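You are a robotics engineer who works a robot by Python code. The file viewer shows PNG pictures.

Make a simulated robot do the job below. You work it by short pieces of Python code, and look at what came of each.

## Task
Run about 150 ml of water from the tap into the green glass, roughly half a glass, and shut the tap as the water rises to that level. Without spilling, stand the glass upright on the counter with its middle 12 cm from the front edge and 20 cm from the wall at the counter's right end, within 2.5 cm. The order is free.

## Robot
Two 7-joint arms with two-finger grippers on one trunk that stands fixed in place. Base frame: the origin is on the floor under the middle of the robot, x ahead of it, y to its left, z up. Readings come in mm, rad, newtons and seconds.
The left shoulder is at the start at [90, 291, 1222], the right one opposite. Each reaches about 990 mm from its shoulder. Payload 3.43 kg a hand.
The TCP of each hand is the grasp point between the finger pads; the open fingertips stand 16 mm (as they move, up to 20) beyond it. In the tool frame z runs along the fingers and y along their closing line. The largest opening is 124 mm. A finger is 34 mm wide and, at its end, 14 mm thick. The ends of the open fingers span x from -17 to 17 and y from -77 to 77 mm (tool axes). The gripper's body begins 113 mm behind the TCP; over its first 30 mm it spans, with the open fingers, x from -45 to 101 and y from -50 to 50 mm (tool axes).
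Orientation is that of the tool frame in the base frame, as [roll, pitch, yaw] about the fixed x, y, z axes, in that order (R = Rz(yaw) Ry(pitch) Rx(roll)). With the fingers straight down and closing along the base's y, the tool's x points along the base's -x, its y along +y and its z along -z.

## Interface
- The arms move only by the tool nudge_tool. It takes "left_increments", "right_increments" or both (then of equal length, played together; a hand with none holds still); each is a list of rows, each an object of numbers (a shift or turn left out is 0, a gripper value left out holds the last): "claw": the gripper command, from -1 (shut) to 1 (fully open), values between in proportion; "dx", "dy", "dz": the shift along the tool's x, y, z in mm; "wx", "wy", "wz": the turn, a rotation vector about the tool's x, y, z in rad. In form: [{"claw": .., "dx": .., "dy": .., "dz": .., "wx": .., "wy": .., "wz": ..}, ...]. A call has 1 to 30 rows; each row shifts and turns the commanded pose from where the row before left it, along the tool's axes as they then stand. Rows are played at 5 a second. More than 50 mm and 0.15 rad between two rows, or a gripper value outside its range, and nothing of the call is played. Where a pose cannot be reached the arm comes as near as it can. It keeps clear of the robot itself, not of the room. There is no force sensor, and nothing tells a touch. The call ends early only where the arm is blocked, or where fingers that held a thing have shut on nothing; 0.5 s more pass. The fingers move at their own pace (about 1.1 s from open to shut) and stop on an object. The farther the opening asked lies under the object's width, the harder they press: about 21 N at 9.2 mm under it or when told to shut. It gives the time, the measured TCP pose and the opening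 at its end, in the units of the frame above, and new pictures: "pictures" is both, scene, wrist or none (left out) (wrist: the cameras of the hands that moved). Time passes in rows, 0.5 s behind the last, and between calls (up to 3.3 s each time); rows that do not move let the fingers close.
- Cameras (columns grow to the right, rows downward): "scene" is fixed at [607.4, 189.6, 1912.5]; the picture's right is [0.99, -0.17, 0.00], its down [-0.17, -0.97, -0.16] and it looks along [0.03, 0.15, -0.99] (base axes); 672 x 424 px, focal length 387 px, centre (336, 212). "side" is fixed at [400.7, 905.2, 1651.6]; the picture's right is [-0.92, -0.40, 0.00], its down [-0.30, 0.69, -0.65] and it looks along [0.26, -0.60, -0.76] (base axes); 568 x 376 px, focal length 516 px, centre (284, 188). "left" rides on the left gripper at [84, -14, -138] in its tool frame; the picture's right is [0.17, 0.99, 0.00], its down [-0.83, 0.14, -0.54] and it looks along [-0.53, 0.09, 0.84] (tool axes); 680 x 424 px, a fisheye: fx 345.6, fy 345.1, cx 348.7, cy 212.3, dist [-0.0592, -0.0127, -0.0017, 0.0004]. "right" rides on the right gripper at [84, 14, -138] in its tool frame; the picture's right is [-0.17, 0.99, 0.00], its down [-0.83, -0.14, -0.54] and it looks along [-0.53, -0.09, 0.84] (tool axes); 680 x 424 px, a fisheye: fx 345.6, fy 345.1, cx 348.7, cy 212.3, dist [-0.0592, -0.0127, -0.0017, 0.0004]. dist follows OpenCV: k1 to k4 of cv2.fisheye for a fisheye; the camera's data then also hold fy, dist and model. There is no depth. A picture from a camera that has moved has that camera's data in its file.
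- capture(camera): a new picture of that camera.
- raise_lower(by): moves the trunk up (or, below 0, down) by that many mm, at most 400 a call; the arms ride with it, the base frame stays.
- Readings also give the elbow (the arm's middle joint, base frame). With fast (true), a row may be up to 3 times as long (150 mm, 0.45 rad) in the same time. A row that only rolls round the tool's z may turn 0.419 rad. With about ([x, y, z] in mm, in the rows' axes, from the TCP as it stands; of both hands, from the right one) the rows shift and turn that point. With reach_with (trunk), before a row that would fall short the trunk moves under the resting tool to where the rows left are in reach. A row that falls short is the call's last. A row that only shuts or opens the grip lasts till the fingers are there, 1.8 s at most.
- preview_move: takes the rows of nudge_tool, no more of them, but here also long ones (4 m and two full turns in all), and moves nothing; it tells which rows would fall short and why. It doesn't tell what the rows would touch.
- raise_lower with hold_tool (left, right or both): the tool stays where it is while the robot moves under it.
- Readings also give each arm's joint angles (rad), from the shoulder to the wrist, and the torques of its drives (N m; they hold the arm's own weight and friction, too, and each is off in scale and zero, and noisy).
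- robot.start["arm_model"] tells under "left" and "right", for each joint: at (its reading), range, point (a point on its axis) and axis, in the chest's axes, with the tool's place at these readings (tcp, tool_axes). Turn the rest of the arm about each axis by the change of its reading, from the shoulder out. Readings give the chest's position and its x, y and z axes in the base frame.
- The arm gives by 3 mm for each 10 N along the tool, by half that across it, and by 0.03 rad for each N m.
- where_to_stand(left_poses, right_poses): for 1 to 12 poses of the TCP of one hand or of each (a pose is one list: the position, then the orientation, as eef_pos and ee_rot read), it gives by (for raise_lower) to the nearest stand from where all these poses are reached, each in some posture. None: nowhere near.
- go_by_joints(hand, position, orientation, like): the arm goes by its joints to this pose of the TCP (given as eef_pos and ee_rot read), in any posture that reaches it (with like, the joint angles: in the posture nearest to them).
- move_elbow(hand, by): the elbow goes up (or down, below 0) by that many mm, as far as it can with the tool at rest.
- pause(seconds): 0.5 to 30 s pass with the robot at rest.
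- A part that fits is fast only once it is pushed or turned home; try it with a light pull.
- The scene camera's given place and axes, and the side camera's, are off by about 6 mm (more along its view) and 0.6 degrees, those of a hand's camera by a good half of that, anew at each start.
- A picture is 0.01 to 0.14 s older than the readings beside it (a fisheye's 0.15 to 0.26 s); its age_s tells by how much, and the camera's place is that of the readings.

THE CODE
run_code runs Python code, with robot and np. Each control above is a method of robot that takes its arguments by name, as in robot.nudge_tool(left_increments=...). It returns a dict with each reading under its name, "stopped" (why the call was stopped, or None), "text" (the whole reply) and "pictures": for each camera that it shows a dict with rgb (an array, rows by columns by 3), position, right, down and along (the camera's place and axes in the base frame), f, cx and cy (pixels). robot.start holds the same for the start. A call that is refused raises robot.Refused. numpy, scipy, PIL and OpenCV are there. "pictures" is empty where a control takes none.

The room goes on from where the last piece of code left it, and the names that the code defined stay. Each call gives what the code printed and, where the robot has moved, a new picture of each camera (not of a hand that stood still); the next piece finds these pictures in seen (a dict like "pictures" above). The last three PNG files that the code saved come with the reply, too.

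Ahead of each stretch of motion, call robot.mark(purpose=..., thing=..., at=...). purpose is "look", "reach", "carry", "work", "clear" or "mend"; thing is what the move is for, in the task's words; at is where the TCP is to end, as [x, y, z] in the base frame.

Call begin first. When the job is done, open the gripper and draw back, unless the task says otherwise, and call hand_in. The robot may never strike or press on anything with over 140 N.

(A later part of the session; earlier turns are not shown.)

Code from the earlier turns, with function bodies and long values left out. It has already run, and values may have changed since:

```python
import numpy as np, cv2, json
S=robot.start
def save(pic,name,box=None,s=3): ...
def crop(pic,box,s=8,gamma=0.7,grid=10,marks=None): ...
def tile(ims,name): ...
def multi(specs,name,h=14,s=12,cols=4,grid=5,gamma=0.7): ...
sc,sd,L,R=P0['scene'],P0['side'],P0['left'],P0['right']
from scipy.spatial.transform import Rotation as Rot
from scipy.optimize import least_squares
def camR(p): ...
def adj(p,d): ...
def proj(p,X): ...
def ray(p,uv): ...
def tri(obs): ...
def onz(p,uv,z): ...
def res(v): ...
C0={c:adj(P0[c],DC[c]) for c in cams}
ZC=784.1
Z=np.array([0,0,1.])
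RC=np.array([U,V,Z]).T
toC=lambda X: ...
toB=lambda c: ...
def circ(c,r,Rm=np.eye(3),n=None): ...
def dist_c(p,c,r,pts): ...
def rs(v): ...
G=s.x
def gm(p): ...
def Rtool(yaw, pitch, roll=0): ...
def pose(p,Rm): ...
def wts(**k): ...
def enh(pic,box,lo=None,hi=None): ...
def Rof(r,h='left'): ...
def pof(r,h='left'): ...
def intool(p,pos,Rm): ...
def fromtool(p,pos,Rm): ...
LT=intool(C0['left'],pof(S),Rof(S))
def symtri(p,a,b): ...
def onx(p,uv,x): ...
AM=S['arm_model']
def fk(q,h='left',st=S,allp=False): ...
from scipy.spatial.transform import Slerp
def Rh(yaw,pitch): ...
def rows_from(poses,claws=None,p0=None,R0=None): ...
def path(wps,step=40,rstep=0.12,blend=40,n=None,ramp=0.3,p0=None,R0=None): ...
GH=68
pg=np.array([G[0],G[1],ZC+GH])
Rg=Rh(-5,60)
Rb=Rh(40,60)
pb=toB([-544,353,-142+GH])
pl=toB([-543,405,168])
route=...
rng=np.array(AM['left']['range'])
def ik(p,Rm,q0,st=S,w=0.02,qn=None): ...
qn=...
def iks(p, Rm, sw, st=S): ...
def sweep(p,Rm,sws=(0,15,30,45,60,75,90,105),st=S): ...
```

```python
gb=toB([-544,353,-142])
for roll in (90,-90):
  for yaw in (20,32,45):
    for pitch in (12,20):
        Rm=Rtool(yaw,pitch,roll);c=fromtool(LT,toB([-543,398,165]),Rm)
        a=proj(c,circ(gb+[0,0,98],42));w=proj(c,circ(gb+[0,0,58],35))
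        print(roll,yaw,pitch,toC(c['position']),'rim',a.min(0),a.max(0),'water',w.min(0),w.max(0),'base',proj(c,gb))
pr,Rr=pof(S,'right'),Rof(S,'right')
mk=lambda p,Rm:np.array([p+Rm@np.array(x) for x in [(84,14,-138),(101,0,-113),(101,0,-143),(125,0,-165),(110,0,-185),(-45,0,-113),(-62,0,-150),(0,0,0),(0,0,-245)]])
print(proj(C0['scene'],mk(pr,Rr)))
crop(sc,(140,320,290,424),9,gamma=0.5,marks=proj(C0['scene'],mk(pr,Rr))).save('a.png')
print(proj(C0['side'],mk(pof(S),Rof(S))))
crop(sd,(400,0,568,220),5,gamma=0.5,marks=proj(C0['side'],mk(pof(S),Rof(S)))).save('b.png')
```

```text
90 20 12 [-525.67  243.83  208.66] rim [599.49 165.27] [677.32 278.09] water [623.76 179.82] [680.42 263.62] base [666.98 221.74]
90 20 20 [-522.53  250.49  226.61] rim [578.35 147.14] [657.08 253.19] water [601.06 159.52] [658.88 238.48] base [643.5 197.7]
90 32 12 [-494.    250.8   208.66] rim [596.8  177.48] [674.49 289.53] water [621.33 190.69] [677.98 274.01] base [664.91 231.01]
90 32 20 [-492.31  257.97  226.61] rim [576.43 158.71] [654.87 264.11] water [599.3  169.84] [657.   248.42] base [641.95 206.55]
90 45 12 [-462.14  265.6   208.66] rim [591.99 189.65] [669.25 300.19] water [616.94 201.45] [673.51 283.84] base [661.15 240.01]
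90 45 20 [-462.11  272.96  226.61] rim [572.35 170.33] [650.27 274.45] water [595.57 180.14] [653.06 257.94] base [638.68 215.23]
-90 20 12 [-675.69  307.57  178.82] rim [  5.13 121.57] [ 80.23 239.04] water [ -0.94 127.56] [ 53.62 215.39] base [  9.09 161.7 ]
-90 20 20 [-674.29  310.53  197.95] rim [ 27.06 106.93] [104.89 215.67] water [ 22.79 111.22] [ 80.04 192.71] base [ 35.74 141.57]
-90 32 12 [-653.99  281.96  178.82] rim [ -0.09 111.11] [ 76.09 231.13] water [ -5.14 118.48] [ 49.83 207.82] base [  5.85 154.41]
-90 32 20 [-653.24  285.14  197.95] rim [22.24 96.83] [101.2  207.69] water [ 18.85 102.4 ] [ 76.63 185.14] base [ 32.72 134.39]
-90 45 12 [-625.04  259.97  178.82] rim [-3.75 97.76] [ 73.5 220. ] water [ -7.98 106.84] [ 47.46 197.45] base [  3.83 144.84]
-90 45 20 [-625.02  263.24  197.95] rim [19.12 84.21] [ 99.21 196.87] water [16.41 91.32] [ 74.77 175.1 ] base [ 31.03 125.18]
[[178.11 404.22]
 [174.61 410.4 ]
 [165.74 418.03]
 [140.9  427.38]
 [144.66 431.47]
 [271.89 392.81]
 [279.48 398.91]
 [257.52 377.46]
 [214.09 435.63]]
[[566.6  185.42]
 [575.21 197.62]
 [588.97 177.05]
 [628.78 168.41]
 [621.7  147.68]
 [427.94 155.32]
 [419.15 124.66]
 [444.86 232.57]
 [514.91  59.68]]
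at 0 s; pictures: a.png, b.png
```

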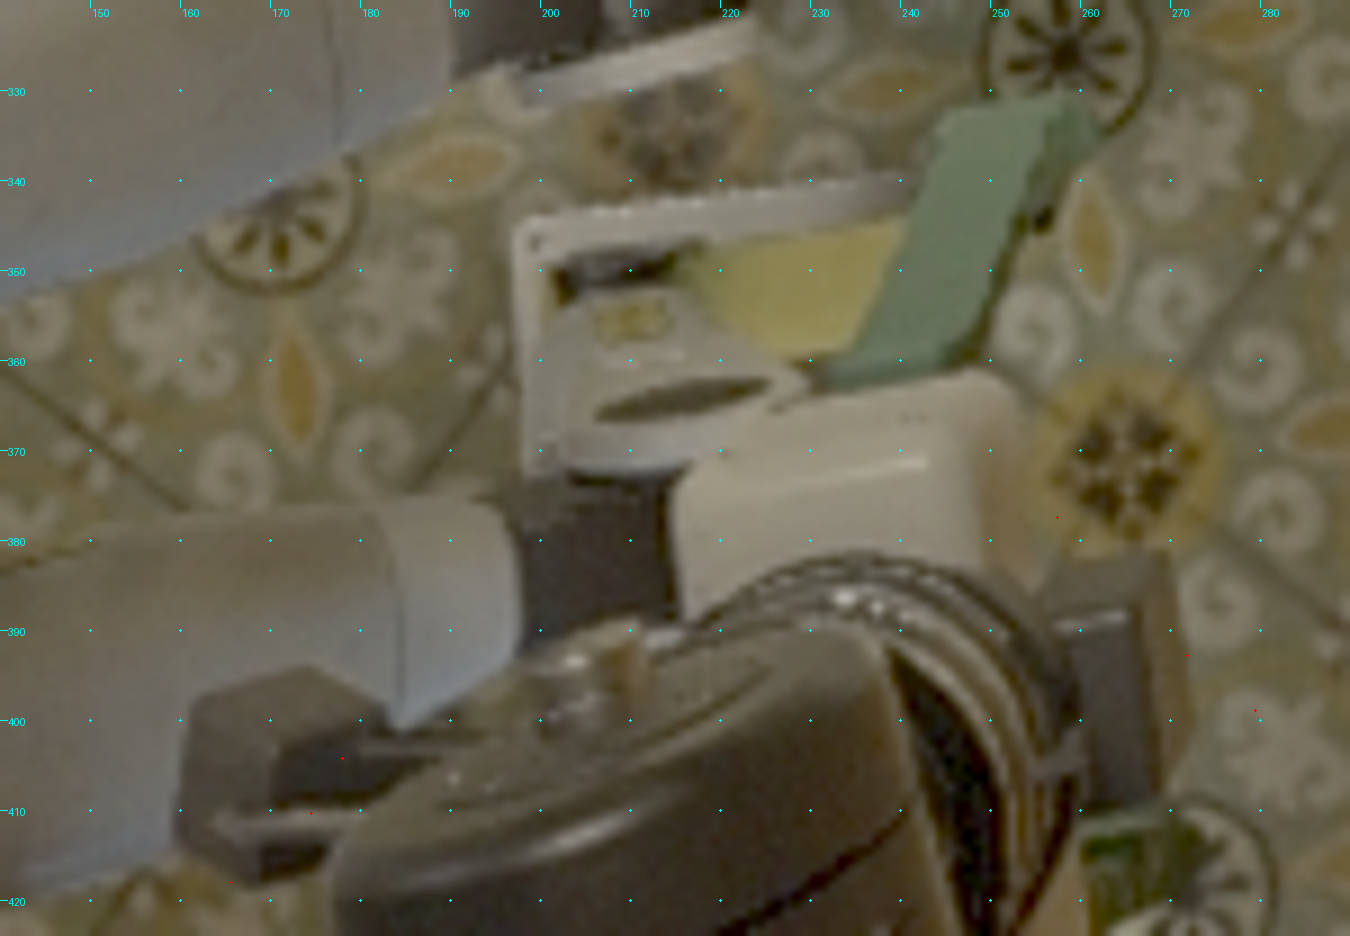

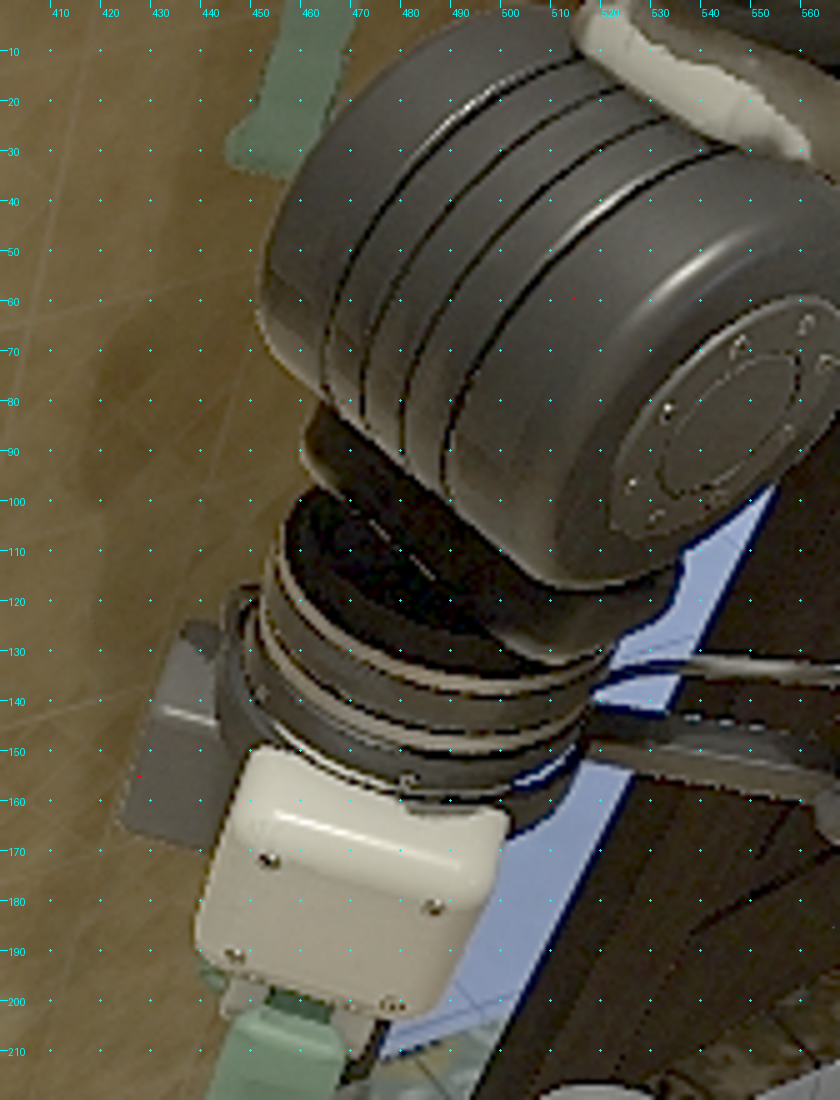

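```python
Rg=Rh(-5,55);pg=np.array([G[0],G[1],ZC+GH]);pre=pg-Rg[:,2]*120
print(pre,toC(pre));sweep(pre,Rg,(0,5,10,15,20,30))
qs=np.array(S['left_joint angles'])
for sw in (5,15,25):
    q=ik(pre,Rg,np.array([1.2,0.3,0,1.2,0,-1,0.]))[0];q=least_squares(iks(pre,Rg,sw),q).x
    print(sw,q)
    a=pof(S);d=(pre-a)/np.linalg.norm(pre-a)
    for t in np.linspace(0,1,11):
        P,RR,pts,_=fk(qs+(q-qs)*t,allp=True)
        print('  ',toC(P).round(),'dev',round(np.linalg.norm(np.cross(P-a,d))),'wrist',toC(pts[5]).round(),'elb',toC(pts[3]).round())
```

```text
[753.29 198.92 950.4 ] [-170.05  185.01  166.3 ]
   0 [ 1.19 -0.09 -0.06  1.71 -0.27 -1.73  0.26] margin 0.27 j6 [-501.  -67.  145.] 0.0
   5 [ 1.2  -0.02 -0.23  1.71  0.2  -1.73 -0.04] margin 0.28 j6 [-515.  -49.  145.] 0.0
   10 [ 1.24  0.04 -0.39  1.68  0.66 -1.75 -0.34] margin 0.26 j6 [-520.  -27.  156.] 0.0
   15 [ 1.31  0.09 -0.53  1.63  1.05 -1.79 -0.59] margin 0.22 j6 [-518.   -5.  173.] 0.0
   20 [ 1.38  0.13 -0.64  1.58  1.32 -1.84 -0.76] margin 0.14 j5 [-516.   14.  192.] 0.0
   30 [ 1.49  0.19 -0.84  1.5   1.64 -1.97 -0.92] margin -0.18 j5 [-516.   44.  224.] 0.0
5 [ 1.2  -0.02 -0.23  1.71  0.2  -1.73 -0.04]
   [-654.  120.  369.] dev 1 wrist [-654.  119.  614.] elb [-918.   -2.  677.]
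   [-592.  183.  346.] dev 55 wrist [-667.  155.  578.] elb [-950.   32.  603.]
   [-527.  241.  345.] dev 108 wrist [-668.  185.  537.] elb [-962.   59.  522.]
   [-472.  296.  357.] dev 164 wrist [-656.  209.  493.] elb [-954.   80.  439.]
   [-434.  347.  369.] dev 218 wrist [-630.  225.  451.] elb [-926.   91.  359.]
   [-408.  390.  367.] dev 258 wrist [-591.  233.  412.] elb [-880.   94.  286.]
   [-386.  417.  342.] dev 275 wrist [-540.  230.  379.] elb [-819.   86.  224.]
   [-354.  418.  295.] dev 263 wrist [-480.  217.  356.] elb [-747.   68.  178.]
   [-305.  382.  239.] dev 215 wrist [-413.  190.  345.] elb [-669.   39.  149.]
   [-240.  304.  190.] dev 127 wrist [-344.  149.  349.] elb [-589.   -0.  138.]
   [-170.  185.  166.] dev 0 wrist [-278.   95.  367.] elb [-515.  -49.  145.]
15 [ 1.31  0.09 -0.53  1.63  1.05 -1.79 -0.59]
   [-654.  120.  369.] dev 1 wrist [-654.  119.  614.] elb [-918.   -2.  677.]
   [-576.  188.  352.] dev 60 wrist [-665.  158.  579.] elb [-951.   29.  606.]
   [-499.  252.  369.] dev 129 wrist [-663.  191.  541.] elb [-964.   56.  529.]
   [-445.  315.  406.] dev 207 wrist [-649.  218.  501.] elb [-956.   77.  450.]
   [-422.  376.  439.] dev 278 wrist [-623.  238.  463.] elb [-929.   93.  373.]
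   [-421.  430.  444.] dev 326 wrist [-585.  248.  427.] elb [-884.  100.  305.]
   [-420.  464.  409.] dev 342 wrist [-535.  248.  395.] elb [-823.   99.  247.]
   [-398.  465.  341.] dev 321 wrist [-476.  234.  371.] elb [-752.   89.  204.]
   [-345.  421.  261.] dev 259 wrist [-410.  205.  358.] elb [-673.   68.  177.]
   [-263.  326.  195.] dev 152 wrist [-342.  159.  356.] elb [-594.   37.  167.]
   [-170.  185.  166.] dev 0 wrist [-278.   95.  367.] elb [-518.   -5.  173.]
25 [ 1.43  0.16 -0.74  1.53  1.51 -1.91 -0.86]
   [-654.  120.  369.] dev 1 wrist [-654.  119.  614.] elb [-918.   -2.  677.]
   [-568.  195.  359.] dev 69 wrist [-665.  161.  581.] elb [-952.   27.  608.]
   [-489.  268.  389.] dev 153 wrist [-664.  197.  546.] elb [-965.   53.  533.]
   [-443.  339.  440.] dev 246 wrist [-651.  227.  509.] elb [-958.   75.  457.]
   [-437.  407.  481.] dev 324 wrist [-626.  250.  472.] elb [-931.   93.  384.]
   [-454.  464.  481.] dev 371 wrist [-588.  264.  437.] elb [-885.  105.  319.]
   [-464.  496.  434.] dev 379 wrist [-538.  264.  405.] elb [-824.  110.  266.]
   [-442.  490.  350.] dev 349 wrist [-478.  250.  380.] elb [-752.  106.  228.]
   [-378.  437.  260.] dev 278 wrist [-410.  217.  364.] elb [-672.   92.  206.]
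   [-280.  332.  191.] dev 161 wrist [-341.  166.  360.] elb [-592.   67.  200.]
   [-170.  185.  166.] dev 0 wrist [-278.   95.  367.] elb [-515.   30.  208.]
at 0 s; pictures: none, as the robot has not moved
```

```python
for sw in (0,-5,-10):
    q=ik(pre,Rg,np.array([1.2,0.3,0,1.2,0,-1,0.]))[0];q=least_squares(iks(pre,Rg,sw),q).x
    print(sw,q)
    a=pof(S);d=(pre-a)/np.linalg.norm(pre-a)
    for t in np.linspace(0,1,11):
        P,RR,pts,_=fk(qs+(q-qs)*t,allp=True)
        print('  ',toC(P).round(),'dev',round(np.linalg.norm(np.cross(P-a,d))),'wrist',toC(pts[5]).round(),'elb',toC(pts[3]).round())
b=(500,0,680,130);crop(enh(L,b,110,190),b,7,gamma=1).save('a.png')
```

```text
0 [ 1.19 -0.09 -0.06  1.71 -0.27 -1.73  0.26]
   [-654.  120.  369.] dev 1 wrist [-654.  119.  614.] elb [-918.   -2.  677.]
   [-601.  182.  346.] dev 55 wrist [-670.  154.  579.] elb [-950.   33.  601.]
   [-544.  239.  338.] dev 106 wrist [-674.  183.  539.] elb [-962.   61.  518.]
   [-494.  293.  340.] dev 156 wrist [-664.  207.  494.] elb [-953.   81.  433.]
   [-454.  341.  342.] dev 202 wrist [-639.  223.  450.] elb [-923.   91.  350.]
   [-421.  379.  333.] dev 236 wrist [-601.  231.  409.] elb [-875.   92.  276.]
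   [-389.  401.  307.] dev 251 wrist [-549.  228.  375.] elb [-811.   82.  215.]
   [-349.  399.  267.] dev 239 wrist [-487.  215.  351.] elb [-736.   61.  169.]
   [-297.  364.  221.] dev 194 wrist [-418.  188.  341.] elb [-656.   29.  142.]
   [-234.  292.  183.] dev 115 wrist [-347.  148.  346.] elb [-576.  -14.  134.]
   [-170.  185.  166.] dev 0 wrist [-278.   95.  367.] elb [-501.  -67.  145.]
-5 [ 1.22 -0.17  0.1   1.67 -0.73 -1.76  0.55]
   [-654.  120.  369.] dev 1 wrist [-654.  119.  614.] elb [-918.   -2.  677.]
   [-609.  183.  348.] dev 57 wrist [-673.  153.  583.] elb [-951.   33.  599.]
   [-562.  241.  338.] dev 109 wrist [-681.  182.  543.] elb [-963.   62.  514.]
   [-518.  295.  333.] dev 158 wrist [-674.  206.  499.] elb [-952.   82.  426.]
   [-479.  341.  325.] dev 200 wrist [-652.  224.  454.] elb [-919.   92.  343.]
   [-444.  376.  308.] dev 229 wrist [-614.  233.  411.] elb [-866.   92.  268.]
   [-405.  393.  280.] dev 239 wrist [-562.  232.  375.] elb [-798.   81.  208.]
   [-357.  387.  242.] dev 225 wrist [-498.  218.  350.] elb [-720.   58.  165.]
   [-298.  351.  203.] dev 182 wrist [-426.  192.  339.] elb [-636.   24.  142.]
   [-233.  283.  175.] dev 106 wrist [-350.  151.  344.] elb [-555.  -22.  139.]
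   [-170.  185.  166.] dev 0 wrist [-278.   95.  367.] elb [-480.  -78.  155.]
-10 [ 1.27 -0.23  0.24  1.62 -1.1  -1.8   0.79]
   [-654.  120.  369.] dev 1 wrist [-654.  119.  614.] elb [-918.   -2.  677.]
   [-616.  184.  351.] dev 59 wrist [-677.  152.  586.] elb [-952.   34.  597.]
   [-576.  245.  341.] dev 114 wrist [-688.  182.  550.] elb [-963.   62.  510.]
   [-540.  299.  332.] dev 164 wrist [-685.  207.  506.] elb [-950.   83.  421.]
   [-505.  345.  318.] dev 205 wrist [-666.  227.  460.] elb [-914.   94.  336.]
   [-469.  378.  295.] dev 232 wrist [-629.  237.  416.] elb [-857.   94.  263.]
   [-426.  392.  262.] dev 240 wrist [-576.  238.  378.] elb [-785.   82.  204.]
   [-372.  383.  224.] dev 223 wrist [-510.  225.  351.] elb [-702.   59.  165.]
   [-307.  345.  189.] dev 178 wrist [-434.  198.  338.] elb [-615.   22.  147.]
   [-236.  278.  168.] dev 103 wrist [-354.  155.  343.] elb [-532.  -26.  149.]
   [-170.  185.  166.] dev 0 wrist [-278.   95.  367.] elb [-458.  -85.  171.]
at 0 s; pictures: a.png
```

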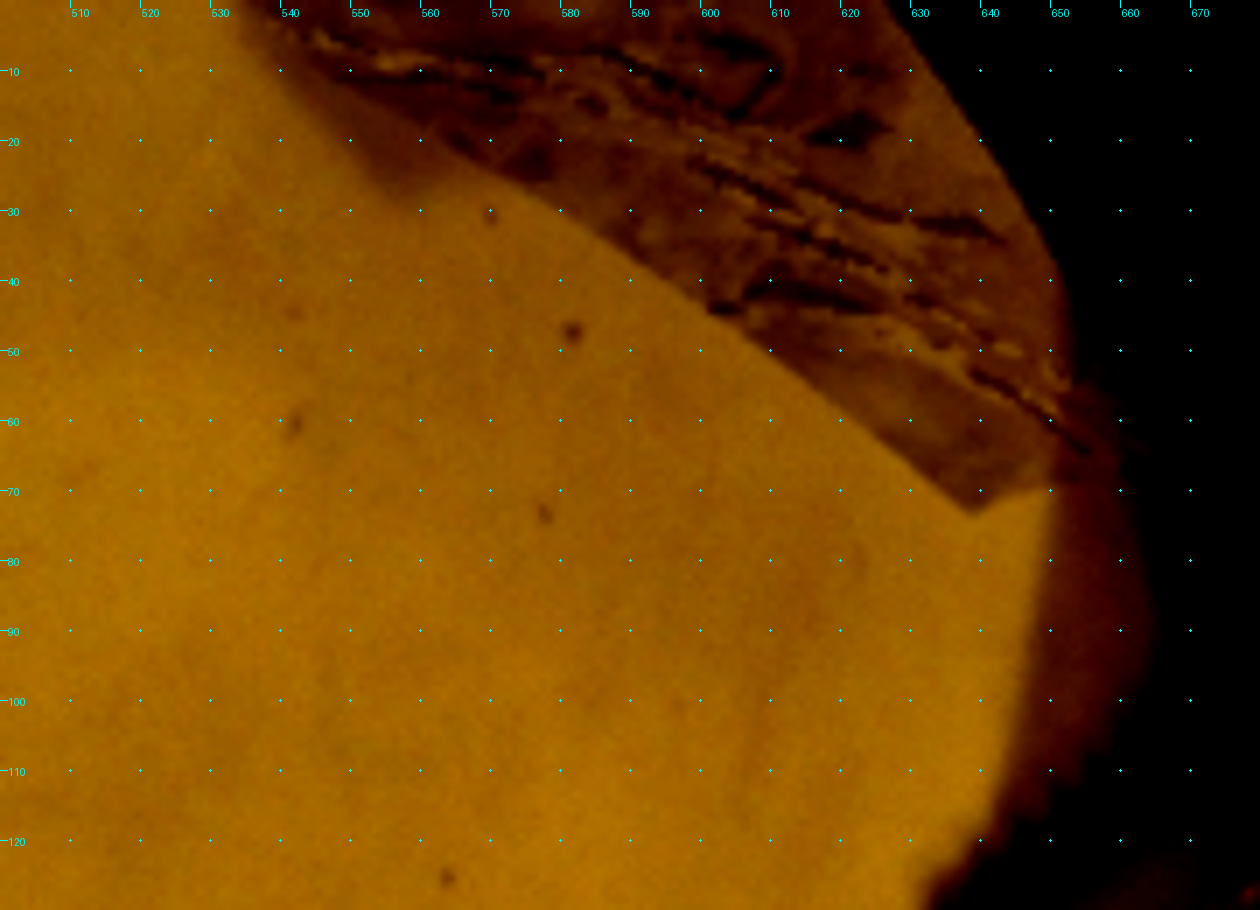

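```python
sil=[('scene',(137,58)),('scene',(127,36)),('scene',(116,18)),('scene',(93,56)),('scene',(78,38)),('scene',(55,0)),('left',(565,22)),('left',(600,44)),('left',(638,73))]
def rv(v):
    r=[]
    for c,uv in sil:
        o,d=ray(C0[c],uv);o=toC(o);d=d@RC
        t=np.linspace(200,1700,3000);X=o+t[:,None]*d
        r.append((np.hypot(X[:,0]-v[0],X[:,1]-v[1])-(v[2]+v[3]*X[:,2])).min())
    return r
s=least_squares(rv,[-1060,160,50,0.05],x_scale=[10,10,10,.05]);print(s.x,s.fun);vs=s.x
for c,uv in sil:
    o,d=ray(C0[c],uv);o=toC(o);d=d@RC;t=np.linspace(200,1700,3000);X=o+t[:,None]*d
    print(c,X[(np.hypot(X[:,0]-vs[0],X[:,1]-vs[1])-(vs[2]+vs[3]*X[:,2])).argmin()])
```

```text
[-959.59  195.75    4.3     0.08] [ -6.97   5.12   8.99  18.54   6.98 -22.86  -2.26  -9.51   1.95]
scene [-954.59  211.98  261.22]
scene [-949.2   228.67  333.67]
scene [-946.34  236.24  389.57]
scene [-960.63  146.16  355.79]
scene [-961.18  153.57  411.23]
scene [-961.29  177.02  496.79]
left [-963.34  186.42  106.68]
left [-954.38  202.85  186.26]
left [-943.61  216.15  261.38]
at 0 s; pictures: none, as the robot has not moved
```

```python
for c,uv in sil+[('left',(535,0)),('left',(556,28)),('left',(545,10)),('left',(650,69)),('scene',(145,60)),('scene',(130,48)),('scene',(100,42))]:
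    print(c,uv,[tuple(toC(onz(C0[c],uv,ZC+z))[:2].round().astype(int).tolist()) for z in (0,100,200,300,400)])
for x0 in ([-1060,160,50,0.05],[-1030,190,55,0.02],[-1100,200,65,0.02]):
    s=least_squares(rv,x0,diff_step=1e-3,x_scale=[10,10,10,.05],bounds=([-1300,50,35,-.1],[-900,400,120,.3]));print(s.x,s.fun)
b=(30,0,200,100);crop(enh(sc,b,60,190),b,8,gamma=1).save('a.png')
```

```text
scene (137, 58) [(-1162, 254), (-1082, 238), (-1003, 222), (-924, 206), (-845, 190)]
scene (127, 36) [(-1236, 294), (-1150, 274), (-1064, 255), (-978, 235), (-892, 216)]
scene (116, 18) [(-1304, 322), (-1213, 300), (-1121, 278), (-1029, 256), (-937, 234)]
scene (93, 56) [(-1280, 180), (-1190, 170), (-1100, 161), (-1011, 151), (-921, 142)]
scene (78, 38) [(-1359, 200), (-1262, 188), (-1166, 177), (-1069, 166), (-972, 155)]
scene (55, 0) [(-1507, 259), (-1397, 242), (-1287, 226), (-1178, 209), (-1068, 193)]
left (565, 22) [(-1033, 222), (-968, 189), (-903, 155), (-838, 121), (-773, 88)]
left (600, 44) [(-1100, 291), (-1022, 244), (-944, 196), (-865, 149), (-787, 102)]
left (638, 73) [(-1199, 391), (-1101, 324), (-1004, 257), (-906, 190), (-808, 123)]
left (535, 0) [(-992, 165), (-935, 143), (-878, 120), (-821, 98), (-764, 75)]
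left (556, 28) [(-1006, 225), (-946, 191), (-886, 156), (-827, 122), (-767, 88)]
left (545, 10) [(-1001, 188), (-943, 161), (-884, 134), (-825, 107), (-766, 80)]
left (650, 69) [(-1256, 401), (-1147, 332), (-1038, 263), (-929, 194), (-820, 126)]
scene (145, 60) [(-1137, 263), (-1060, 246), (-983, 229), (-906, 212), (-828, 196)]
scene (130, 48) [(-1201, 267), (-1119, 250), (-1036, 233), (-953, 216), (-870, 199)]
scene (100, 42) [(-1293, 229), (-1202, 215), (-1111, 201), (-1020, 188), (-929, 174)]
[-1018.18   201.93    35.       0.01] [-14.1    4.23  12.47  12.1    3.63 -22.41 -23.78  -2.35  17.07]
[-1018.21   201.93    35.       0.01] [-14.1    4.24  12.47  12.09   3.62 -22.43 -23.76  -2.33  17.08]
[-1018.21   201.93    35.       0.01] [-14.1    4.24  12.47  12.09   3.62 -22.43 -23.76  -2.33  17.08]
at 0 s; pictures: a.png
```

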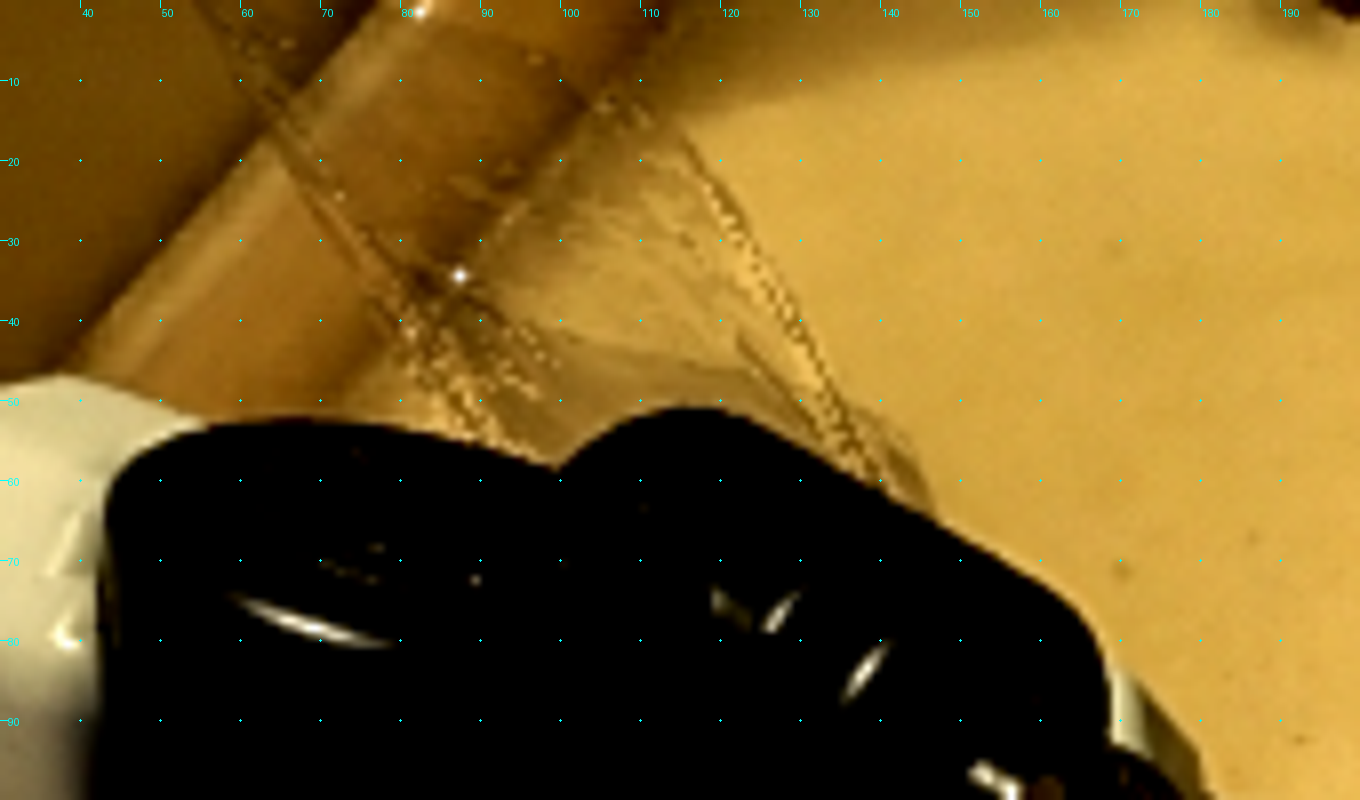

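```python
def pv(route):
    try:
        r=robot.preview_move(left_increments=rows_from(route));return r['text']
    except robot.Refused as e: return 'REF '+str(e)
for pitch in (45,50,55,60):
    for yaw in (-15,-30,-45,-60,-75):
        Rm=Rh(yaw,pitch)
        print(pitch,yaw,pv([(pg-Rm[:,2]*120,Rm),(pg,Rm),(pg+[0,0,40],Rm)])[:170])
```

```text
45 -15 left hand would fall short: row 2, 3 (row 2: joint 1, 2 at its end (1 is at the shoulder); short by 18.0 mm and 0.0 rad; another posture of the arm reaches the last pose;
45 -30 every row is in reach
45 -45 every row is in reach
45 -60 left hand would fall short: row 2, 3 (row 2: joint 1, 2 at its end (1 is at the shoulder); short by 30.0 mm and 0.0 rad; another posture of the arm reaches the last pose;
45 -75 left hand would fall short: row 1, 2, 3 (row 1: joint 2 at its end (1 is at the shoulder); short by 8.0 mm and 0.017 rad; another posture of the arm reaches the last pose
50 -15 left hand would fall short: row 2, 3 (row 2: joint 1, 2 at its end (1 is at the shoulder); short by 41.0 mm and 0.0 rad; another posture of the arm reaches the last pose;
50 -30 left hand would fall short: row 2, 3 (row 2: joint 1, 2 at its end (1 is at the shoulder); short by 16.0 mm and 0.0 rad; another posture of the arm reaches the last pose;
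50 -45 left hand would fall short: row 2, 3 (row 2: joint 1, 2 at its end (1 is at the shoulder); short by 18.0 mm and 0.0 rad; another posture of the arm reaches the last pose;
50 -60 left hand would fall short: row 2, 3 (row 2: joint 2 at its end (1 is at the shoulder); short by 55.0 mm and 0.0 rad; another posture of the arm reaches the last pose; wi
50 -75 left hand would fall short: row 1, 2, 3 (row 1: joint 2 at its end (1 is at the shoulder); short by 22.0 mm and 0.052 rad; another posture of the arm reaches the last pos
55 -15 left hand would fall short: row 2, 3 (row 2: joint 2 at its end (1 is at the shoulder); short by 84.0 mm and 0.0 rad; another posture of the arm reaches the last pose; wi
55 -30 left hand would fall short: row 2, 3 (row 2: joint 1, 2 at its end (1 is at the shoulder); short by 46.0 mm and 0.0 rad; another posture of the arm reaches the last pose;
55 -45 left hand would fall short: row 2, 3 (row 2: joint 2 at its end (1 is at the shoulder); short by 49.0 mm and 0.0 rad; another posture of the arm reaches the last pose; wi
55 -60 left hand would fall short: row 2, 3 (row 2: joint 2 at its end (1 is at the shoulder); short by 93.0 mm and 0.0 rad; another posture of the arm reaches the last pose; wi
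55 -75 left hand would fall short: row 1, 2, 3 (row 1: joint 2 at its end (1 is at the shoulder); short by 41.0 mm and 0.105 rad; another posture of the arm reaches the last pos
60 -15 left hand would fall short: row 1, 2, 3 (row 1: joint 2 at its end (1 is at the shoulder); short by 18.0 mm and 0.017 rad; another posture of the arm reaches the last pos
60 -30 left hand would fall short: row 2, 3 (row 2: joint 2 at its end (1 is at the shoulder); short by 91.0 mm and 0.0 rad; another posture of the arm reaches the last pose; wi
60 -45 left hand would fall short: row 2, 3 (row 2: joint 2 at its end (1 is at the shoulder); short by 91.0 mm and 0.0 rad; another posture of the arm reaches the last pose; wi
60 -60 left hand would fall short: row 1, 2, 3 (row 1: joint 2 at its end (1 is at the shoulder); short by 18.0 mm and 0.035 rad; another posture of the arm reaches the last pos
60 -75 left hand would fall short: row 1, 2, 3 (row 1: joint 2 at its end (1 is at the shoulder); short by 63.0 mm and 0.157 rad; another posture of the arm reaches the last pos
at 0 s; pictures: scene, side
```

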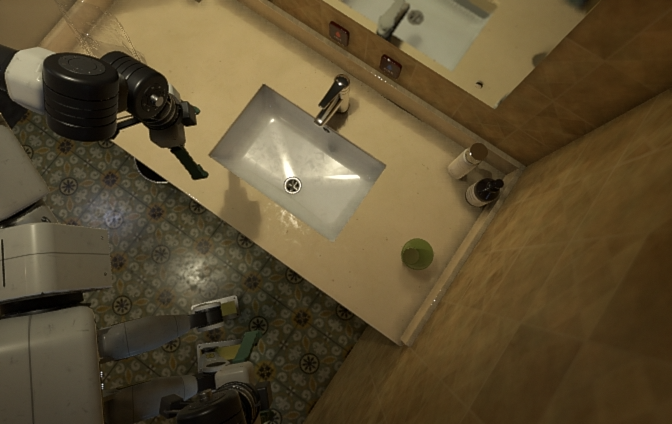

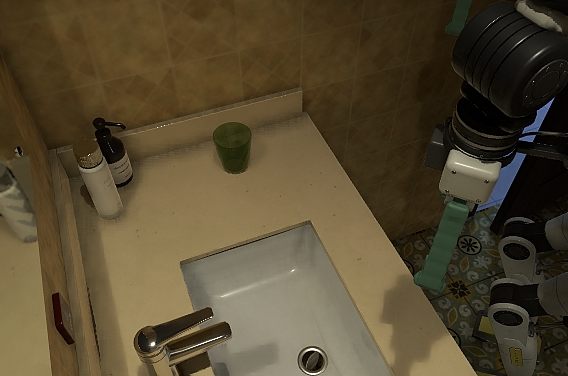

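```python
sl=Slerp([0,1],Rot.from_matrix([Rof(S),Rg]));qq=qs.copy()
qT={}
for sw in (5,0,-5):
    q=ik(pre,Rg,np.array([1.2,0.3,0,1.2,0,-1,0.]))[0];qT[sw]=least_squares(iks(pre,Rg,sw),q).x
for f in np.arange(0.05,0.86,0.05):
    p=pof(S)+(pre-pof(S))*f;qq,e=ik(p,sl(f).as_matrix(),qq,w=0.1)
    o=[]
    for sw,q in qT.items():
        Ps=np.array([fk(qq+(q-qq)*t)[0] for t in np.linspace(0,1,21)]);d=pre-p
        tt=np.clip((Ps-p)@d/(d@d),0,1);dev=np.linalg.norm(Ps-p-tt[:,None]*d,axis=1)
        o.append((sw,round(dev.max()),toC(Ps[dev.argmax()]).round().tolist(),round(Ps[:,2].min()-ZC)))
    print(round(f,2),qq,round(e,1),o)
```

```text
0.05 [ 0.63  2.22  0.29  2.2  -1.38  0.7   2.35] 0.0 [(5, 279, [-396.0, 421.0, 340.0], 166), (0, 255, [-399.0, 406.0, 306.0], 166), (-5, 245, [-414.0, 398.0, 278.0], 166)]
0.1 [ 0.56  2.22  0.33  2.21 -1.32  0.65  2.42] 0.0 [(5, 283, [-408.0, 427.0, 336.0], 166), (0, 261, [-410.0, 411.0, 302.0], 166), (-5, 251, [-425.0, 404.0, 275.0], 163)]
0.15 [ 0.49  2.23  0.37  2.22 -1.25  0.6   2.49] 0.0 [(5, 287, [-421.0, 433.0, 331.0], 166), (0, 267, [-423.0, 418.0, 297.0], 165), (-5, 259, [-437.0, 410.0, 270.0], 161)]
0.2 [ 0.42  2.25  0.41  2.22 -1.19  0.55  2.55] 0.0 [(5, 293, [-436.0, 439.0, 324.0], 165), (0, 274, [-438.0, 424.0, 291.0], 162), (-5, 268, [-452.0, 417.0, 264.0], 158)]
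0.25 [ 0.35  2.27  0.45  2.22 -1.13  0.5   2.6 ] 0.0 [(5, 299, [-452.0, 445.0, 316.0], 162), (0, 282, [-453.0, 431.0, 284.0], 159), (-5, 277, [-467.0, 423.0, 257.0], 152)]
0.3 [ 0.28  2.29  0.48  2.21 -1.07  0.44  2.64] 0.0 [(5, 306, [-468.0, 452.0, 308.0], 159), (0, 291, [-469.0, 438.0, 276.0], 155), (-5, 287, [-483.0, 430.0, 250.0], 147)]
0.35 [ 0.21  2.32  0.51  2.2  -1.02  0.38  2.68] 0.0 [(5, 313, [-485.0, 458.0, 299.0], 156), (0, 300, [-486.0, 444.0, 268.0], 149), (-5, 297, [-500.0, 437.0, 242.0], 142)]
0.4 [ 0.15  2.36  0.53  2.19 -0.97  0.33  2.71] 0.0 [(5, 321, [-502.0, 464.0, 291.0], 150), (0, 309, [-503.0, 451.0, 260.0], 144), (-5, 308, [-534.0, 444.0, 265.0], 135)]
0.45 [ 0.08  2.39  0.56  2.17 -0.93  0.27  2.74] 0.0 [(5, 335, [-527.0, 469.0, 315.0], 145), (0, 323, [-533.0, 458.0, 284.0], 138), (-5, 324, [-552.0, 452.0, 259.0], 127)]
0.5 [ 0.02  2.43  0.58  2.14 -0.89  0.22  2.77] 0.0 [(5, 353, [-545.0, 476.0, 308.0], 139), (0, 342, [-551.0, 465.0, 278.0], 131), (-5, 346, [-575.0, 457.0, 287.0], 120)]
0.55 [-0.04  2.47  0.6   2.12 -0.86  0.17  2.79] 0.0 [(5, 374, [-563.0, 484.0, 302.0], 134), (0, 366, [-570.0, 469.0, 305.0], 124), (-5, 372, [-593.0, 465.0, 284.0], 112)]
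0.6 [-0.1   2.51  0.62  2.08 -0.83  0.12  2.8 ] 0.0 [(5, 400, [-577.0, 487.0, 330.0], 127), (0, 394, [-588.0, 478.0, 301.0], 116), (-5, 401, [-610.0, 473.0, 281.0], 105)]
0.65 [-0.15  2.55  0.64  2.05 -0.8   0.07  2.82] 0.0 [(5, 429, [-595.0, 496.0, 326.0], 119), (0, 424, [-605.0, 487.0, 297.0], 109), (-5, 432, [-628.0, 482.0, 278.0], 98)]
0.7 [-0.25  2.55  0.73  2.   -0.84  0.01  2.8 ] 0.0 [(5, 464, [-621.0, 505.0, 314.0], 108), (0, 461, [-633.0, 494.0, 286.0], 97), (-5, 471, [-657.0, 487.0, 266.0], 84)]
0.75 [-0.35  2.55  0.83  1.95 -0.89 -0.05  2.78] 0.0 [(5, 504, [-650.0, 512.0, 302.0], 96), (0, 503, [-664.0, 501.0, 275.0], 83), (-5, 514, [-689.0, 492.0, 256.0], 68)]
0.8 [-0.46  2.55  0.94  1.9  -0.95 -0.12  2.75] 0.0 [(5, 549, [-683.0, 520.0, 291.0], 83), (0, 549, [-699.0, 507.0, 264.0], 67), (-5, 562, [-725.0, 496.0, 245.0], 52)]
0.85 [-0.58  2.55  1.08  1.83 -1.02 -0.19  2.7 ] 0.0 [(5, 600, [-722.0, 526.0, 282.0], 66), (0, 603, [-739.0, 511.0, 256.0], 49), (-5, 617, [-767.0, 498.0, 237.0], 33)]
at 0 s; pictures: none, as the robot has not moved
```

```python
def cap(c,n=1):
    ps=[]
    for i in range(n):
        r=robot.capture(camera=c);ps.append(r['pictures'][c])
    q=dict(ps[-1]);q['rgb']=np.mean([np.asarray(p['rgb'],np.float32) for p in ps],0);q['clock']=r.get('clock')
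    if n>1:q['sd']=float(np.std([np.asarray(p['rgb'],np.float32) for p in ps],0).mean())
    return q
sA=cap('scene',4);lA=cap('left',4);print(sA['sd'],lA['sd'],lA['clock'])
from scipy import ndimage as ndi
def hp(pic,s=6,g=6):
    a=np.asarray(pic['rgb'],np.float32).mean(2);q=dict(pic)
    q['rgb']=np.repeat((128+g*(a-ndi.median_filter(a,2*s+1)))[...,None],3,2).clip(0,255);return q
b=(20,0,200,100);crop(hp(sA),b,8,gamma=1).save('a.png')
b=(500,0,680,130);crop(lA,b,8,gamma=1.3).save('b.png');crop(hp(lA,6,8),b,8,gamma=1).save('c.png')
```

```text
0.6067766547203064 3.0098519325256348 None
at 0 s; pictures: a.png, b.png, c.png
```

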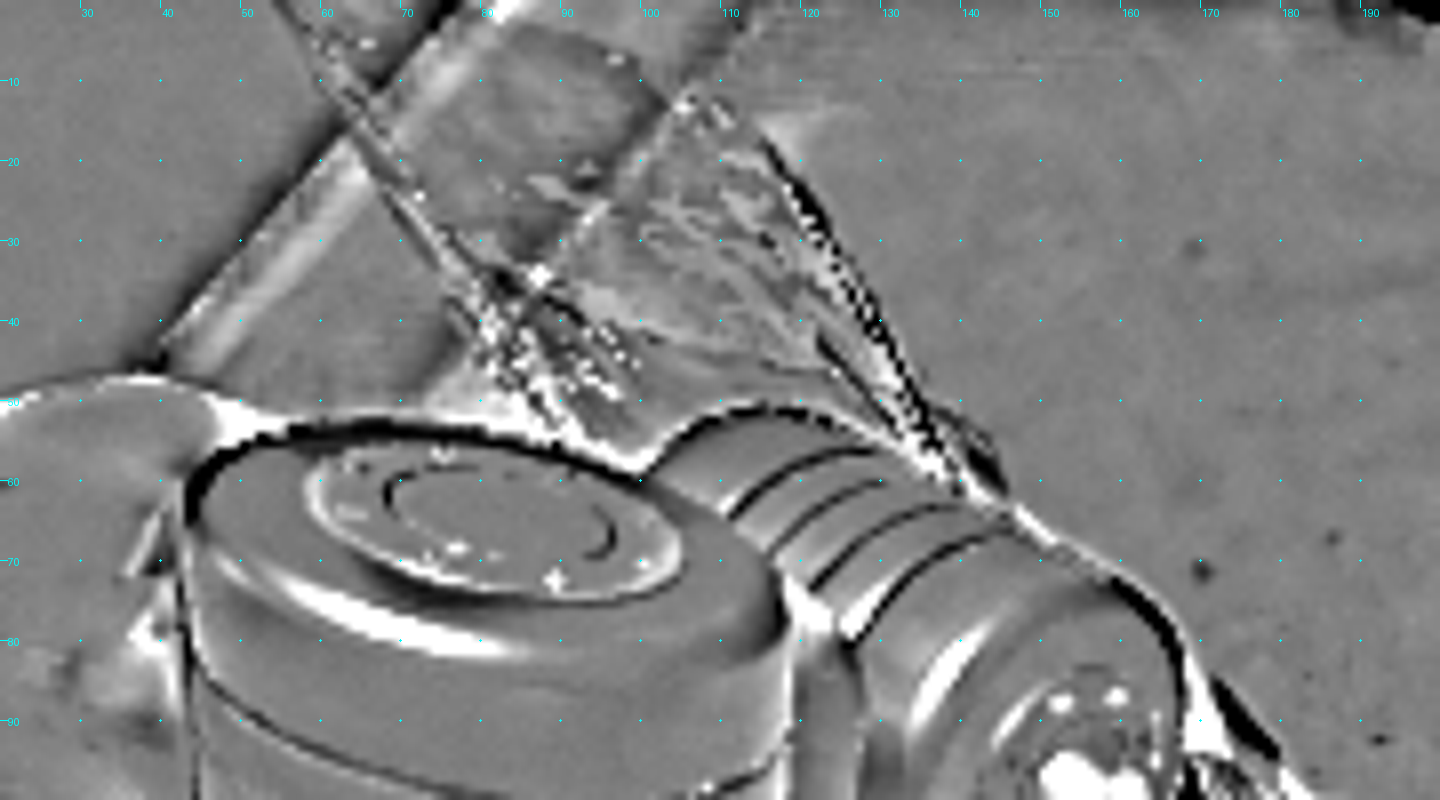

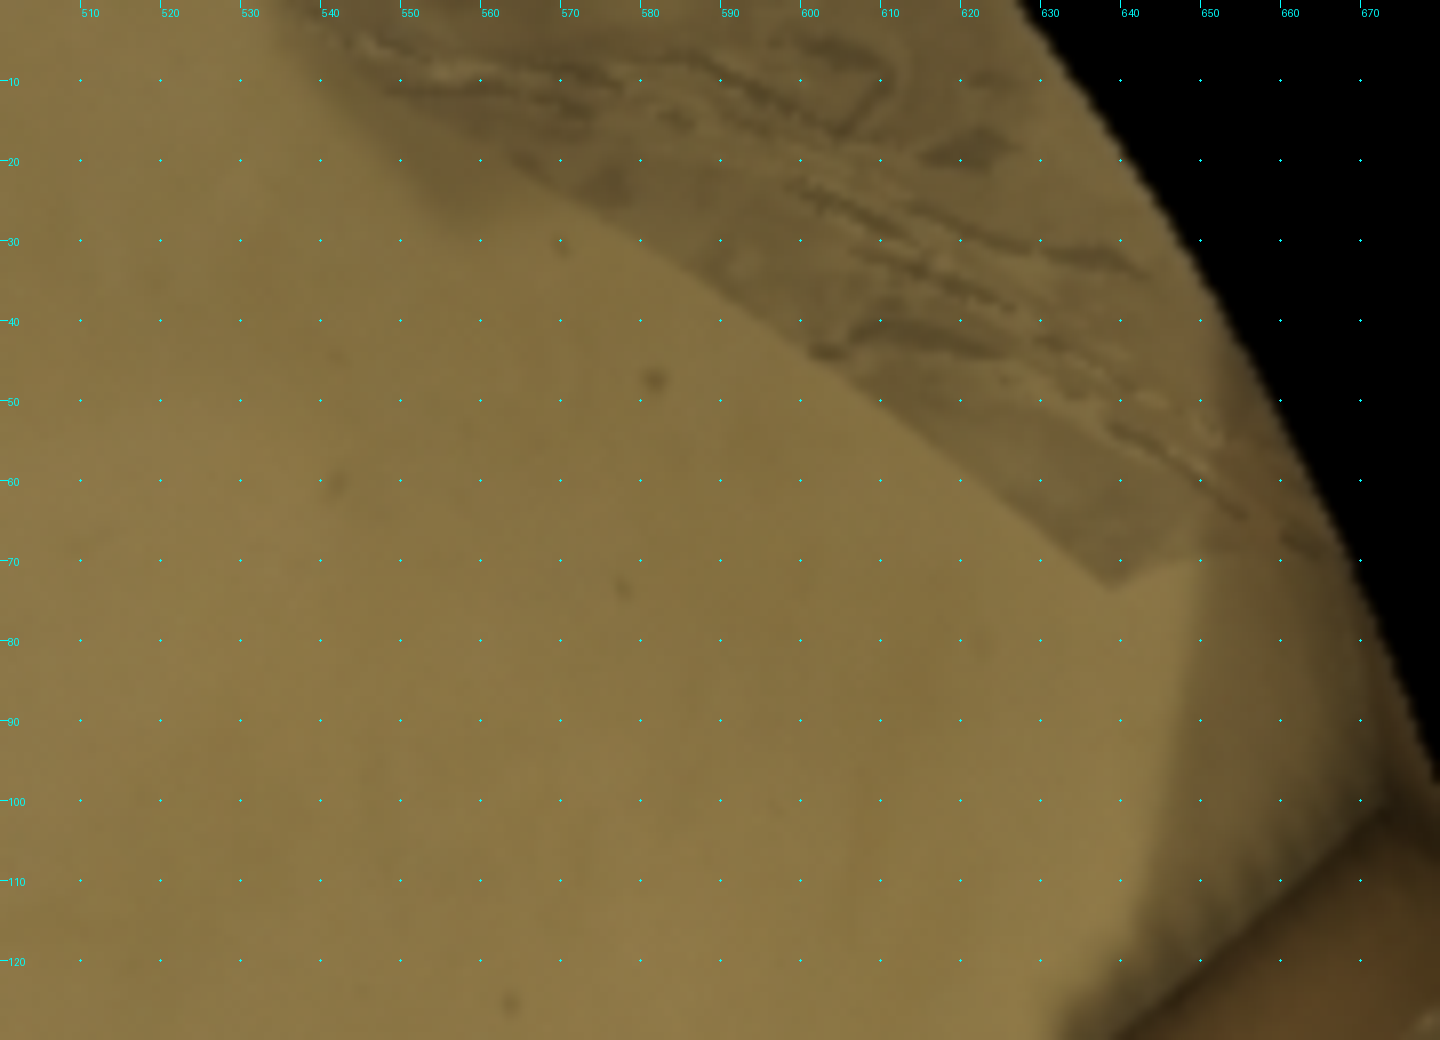

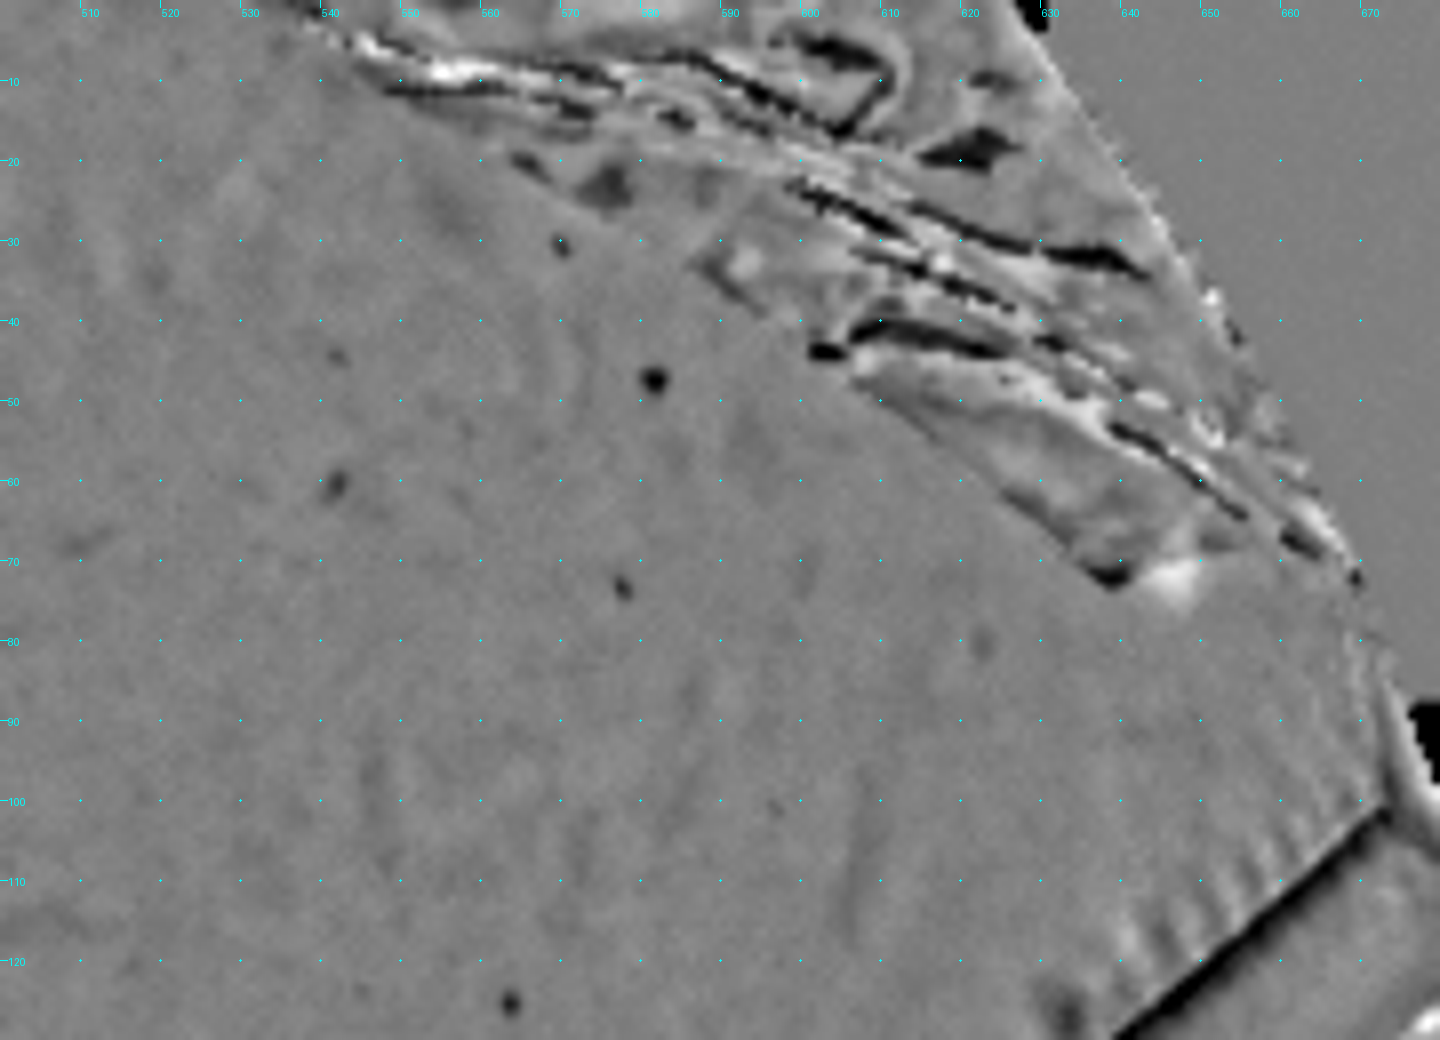

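```python
for uv in [(638.5,73),(668,68),(548,11),(603,44)]:
    print(uv,[(z,proj(C0['scene'],onz(C0['left'],uv,ZC+z)).round().tolist()) for z in (0,50,100,150,200,250,300)])
print(proj(C0['scene'],onz(C0['left'],(582,47.5),ZC)),proj(C0['scene'],onz(C0['left'],(570,31),ZC)),proj(C0['scene'],onz(C0['left'],(542,60.5),ZC)))
print(proj(C0['right'],toB([[-1030,190,0],[-1030,190,300]])))
save(lA,'a.png',s=2)
```

```text
(638.5, 73) [(0, [155.0, 19.0]), (50, [153.0, 25.0]), (100, [151.0, 31.0]), (150, [148.0, 39.0]), (200, [145.0, 47.0]), (250, [142.0, 56.0]), (300, [139.0, 67.0])]
(668, 68) [(0, [126.0, -15.0]), (50, [125.0, -7.0]), (100, [125.0, 2.0]), (150, [124.0, 11.0]), (200, [124.0, 22.0]), (250, [123.0, 34.0]), (300, [122.0, 48.0])]
(548, 11) [(0, [163.0, 100.0]), (50, [161.0, 102.0]), (100, [158.0, 104.0]), (150, [155.0, 106.0]), (200, [151.0, 108.0]), (250, [147.0, 111.0]), (300, [143.0, 114.0])]
(603, 44) [(0, [158.0, 57.0]), (50, [156.0, 61.0]), (100, [153.0, 66.0]), (150, [151.0, 71.0]), (200, [147.0, 76.0]), (250, [144.0, 82.0]), (300, [140.0, 89.0])]
[170.41  71.14] [165.95  82.7 ] [192.88  92.37]
[[651.59 -20.9 ]
 [711.6   12.55]]
at 0 s; pictures: a.png
```

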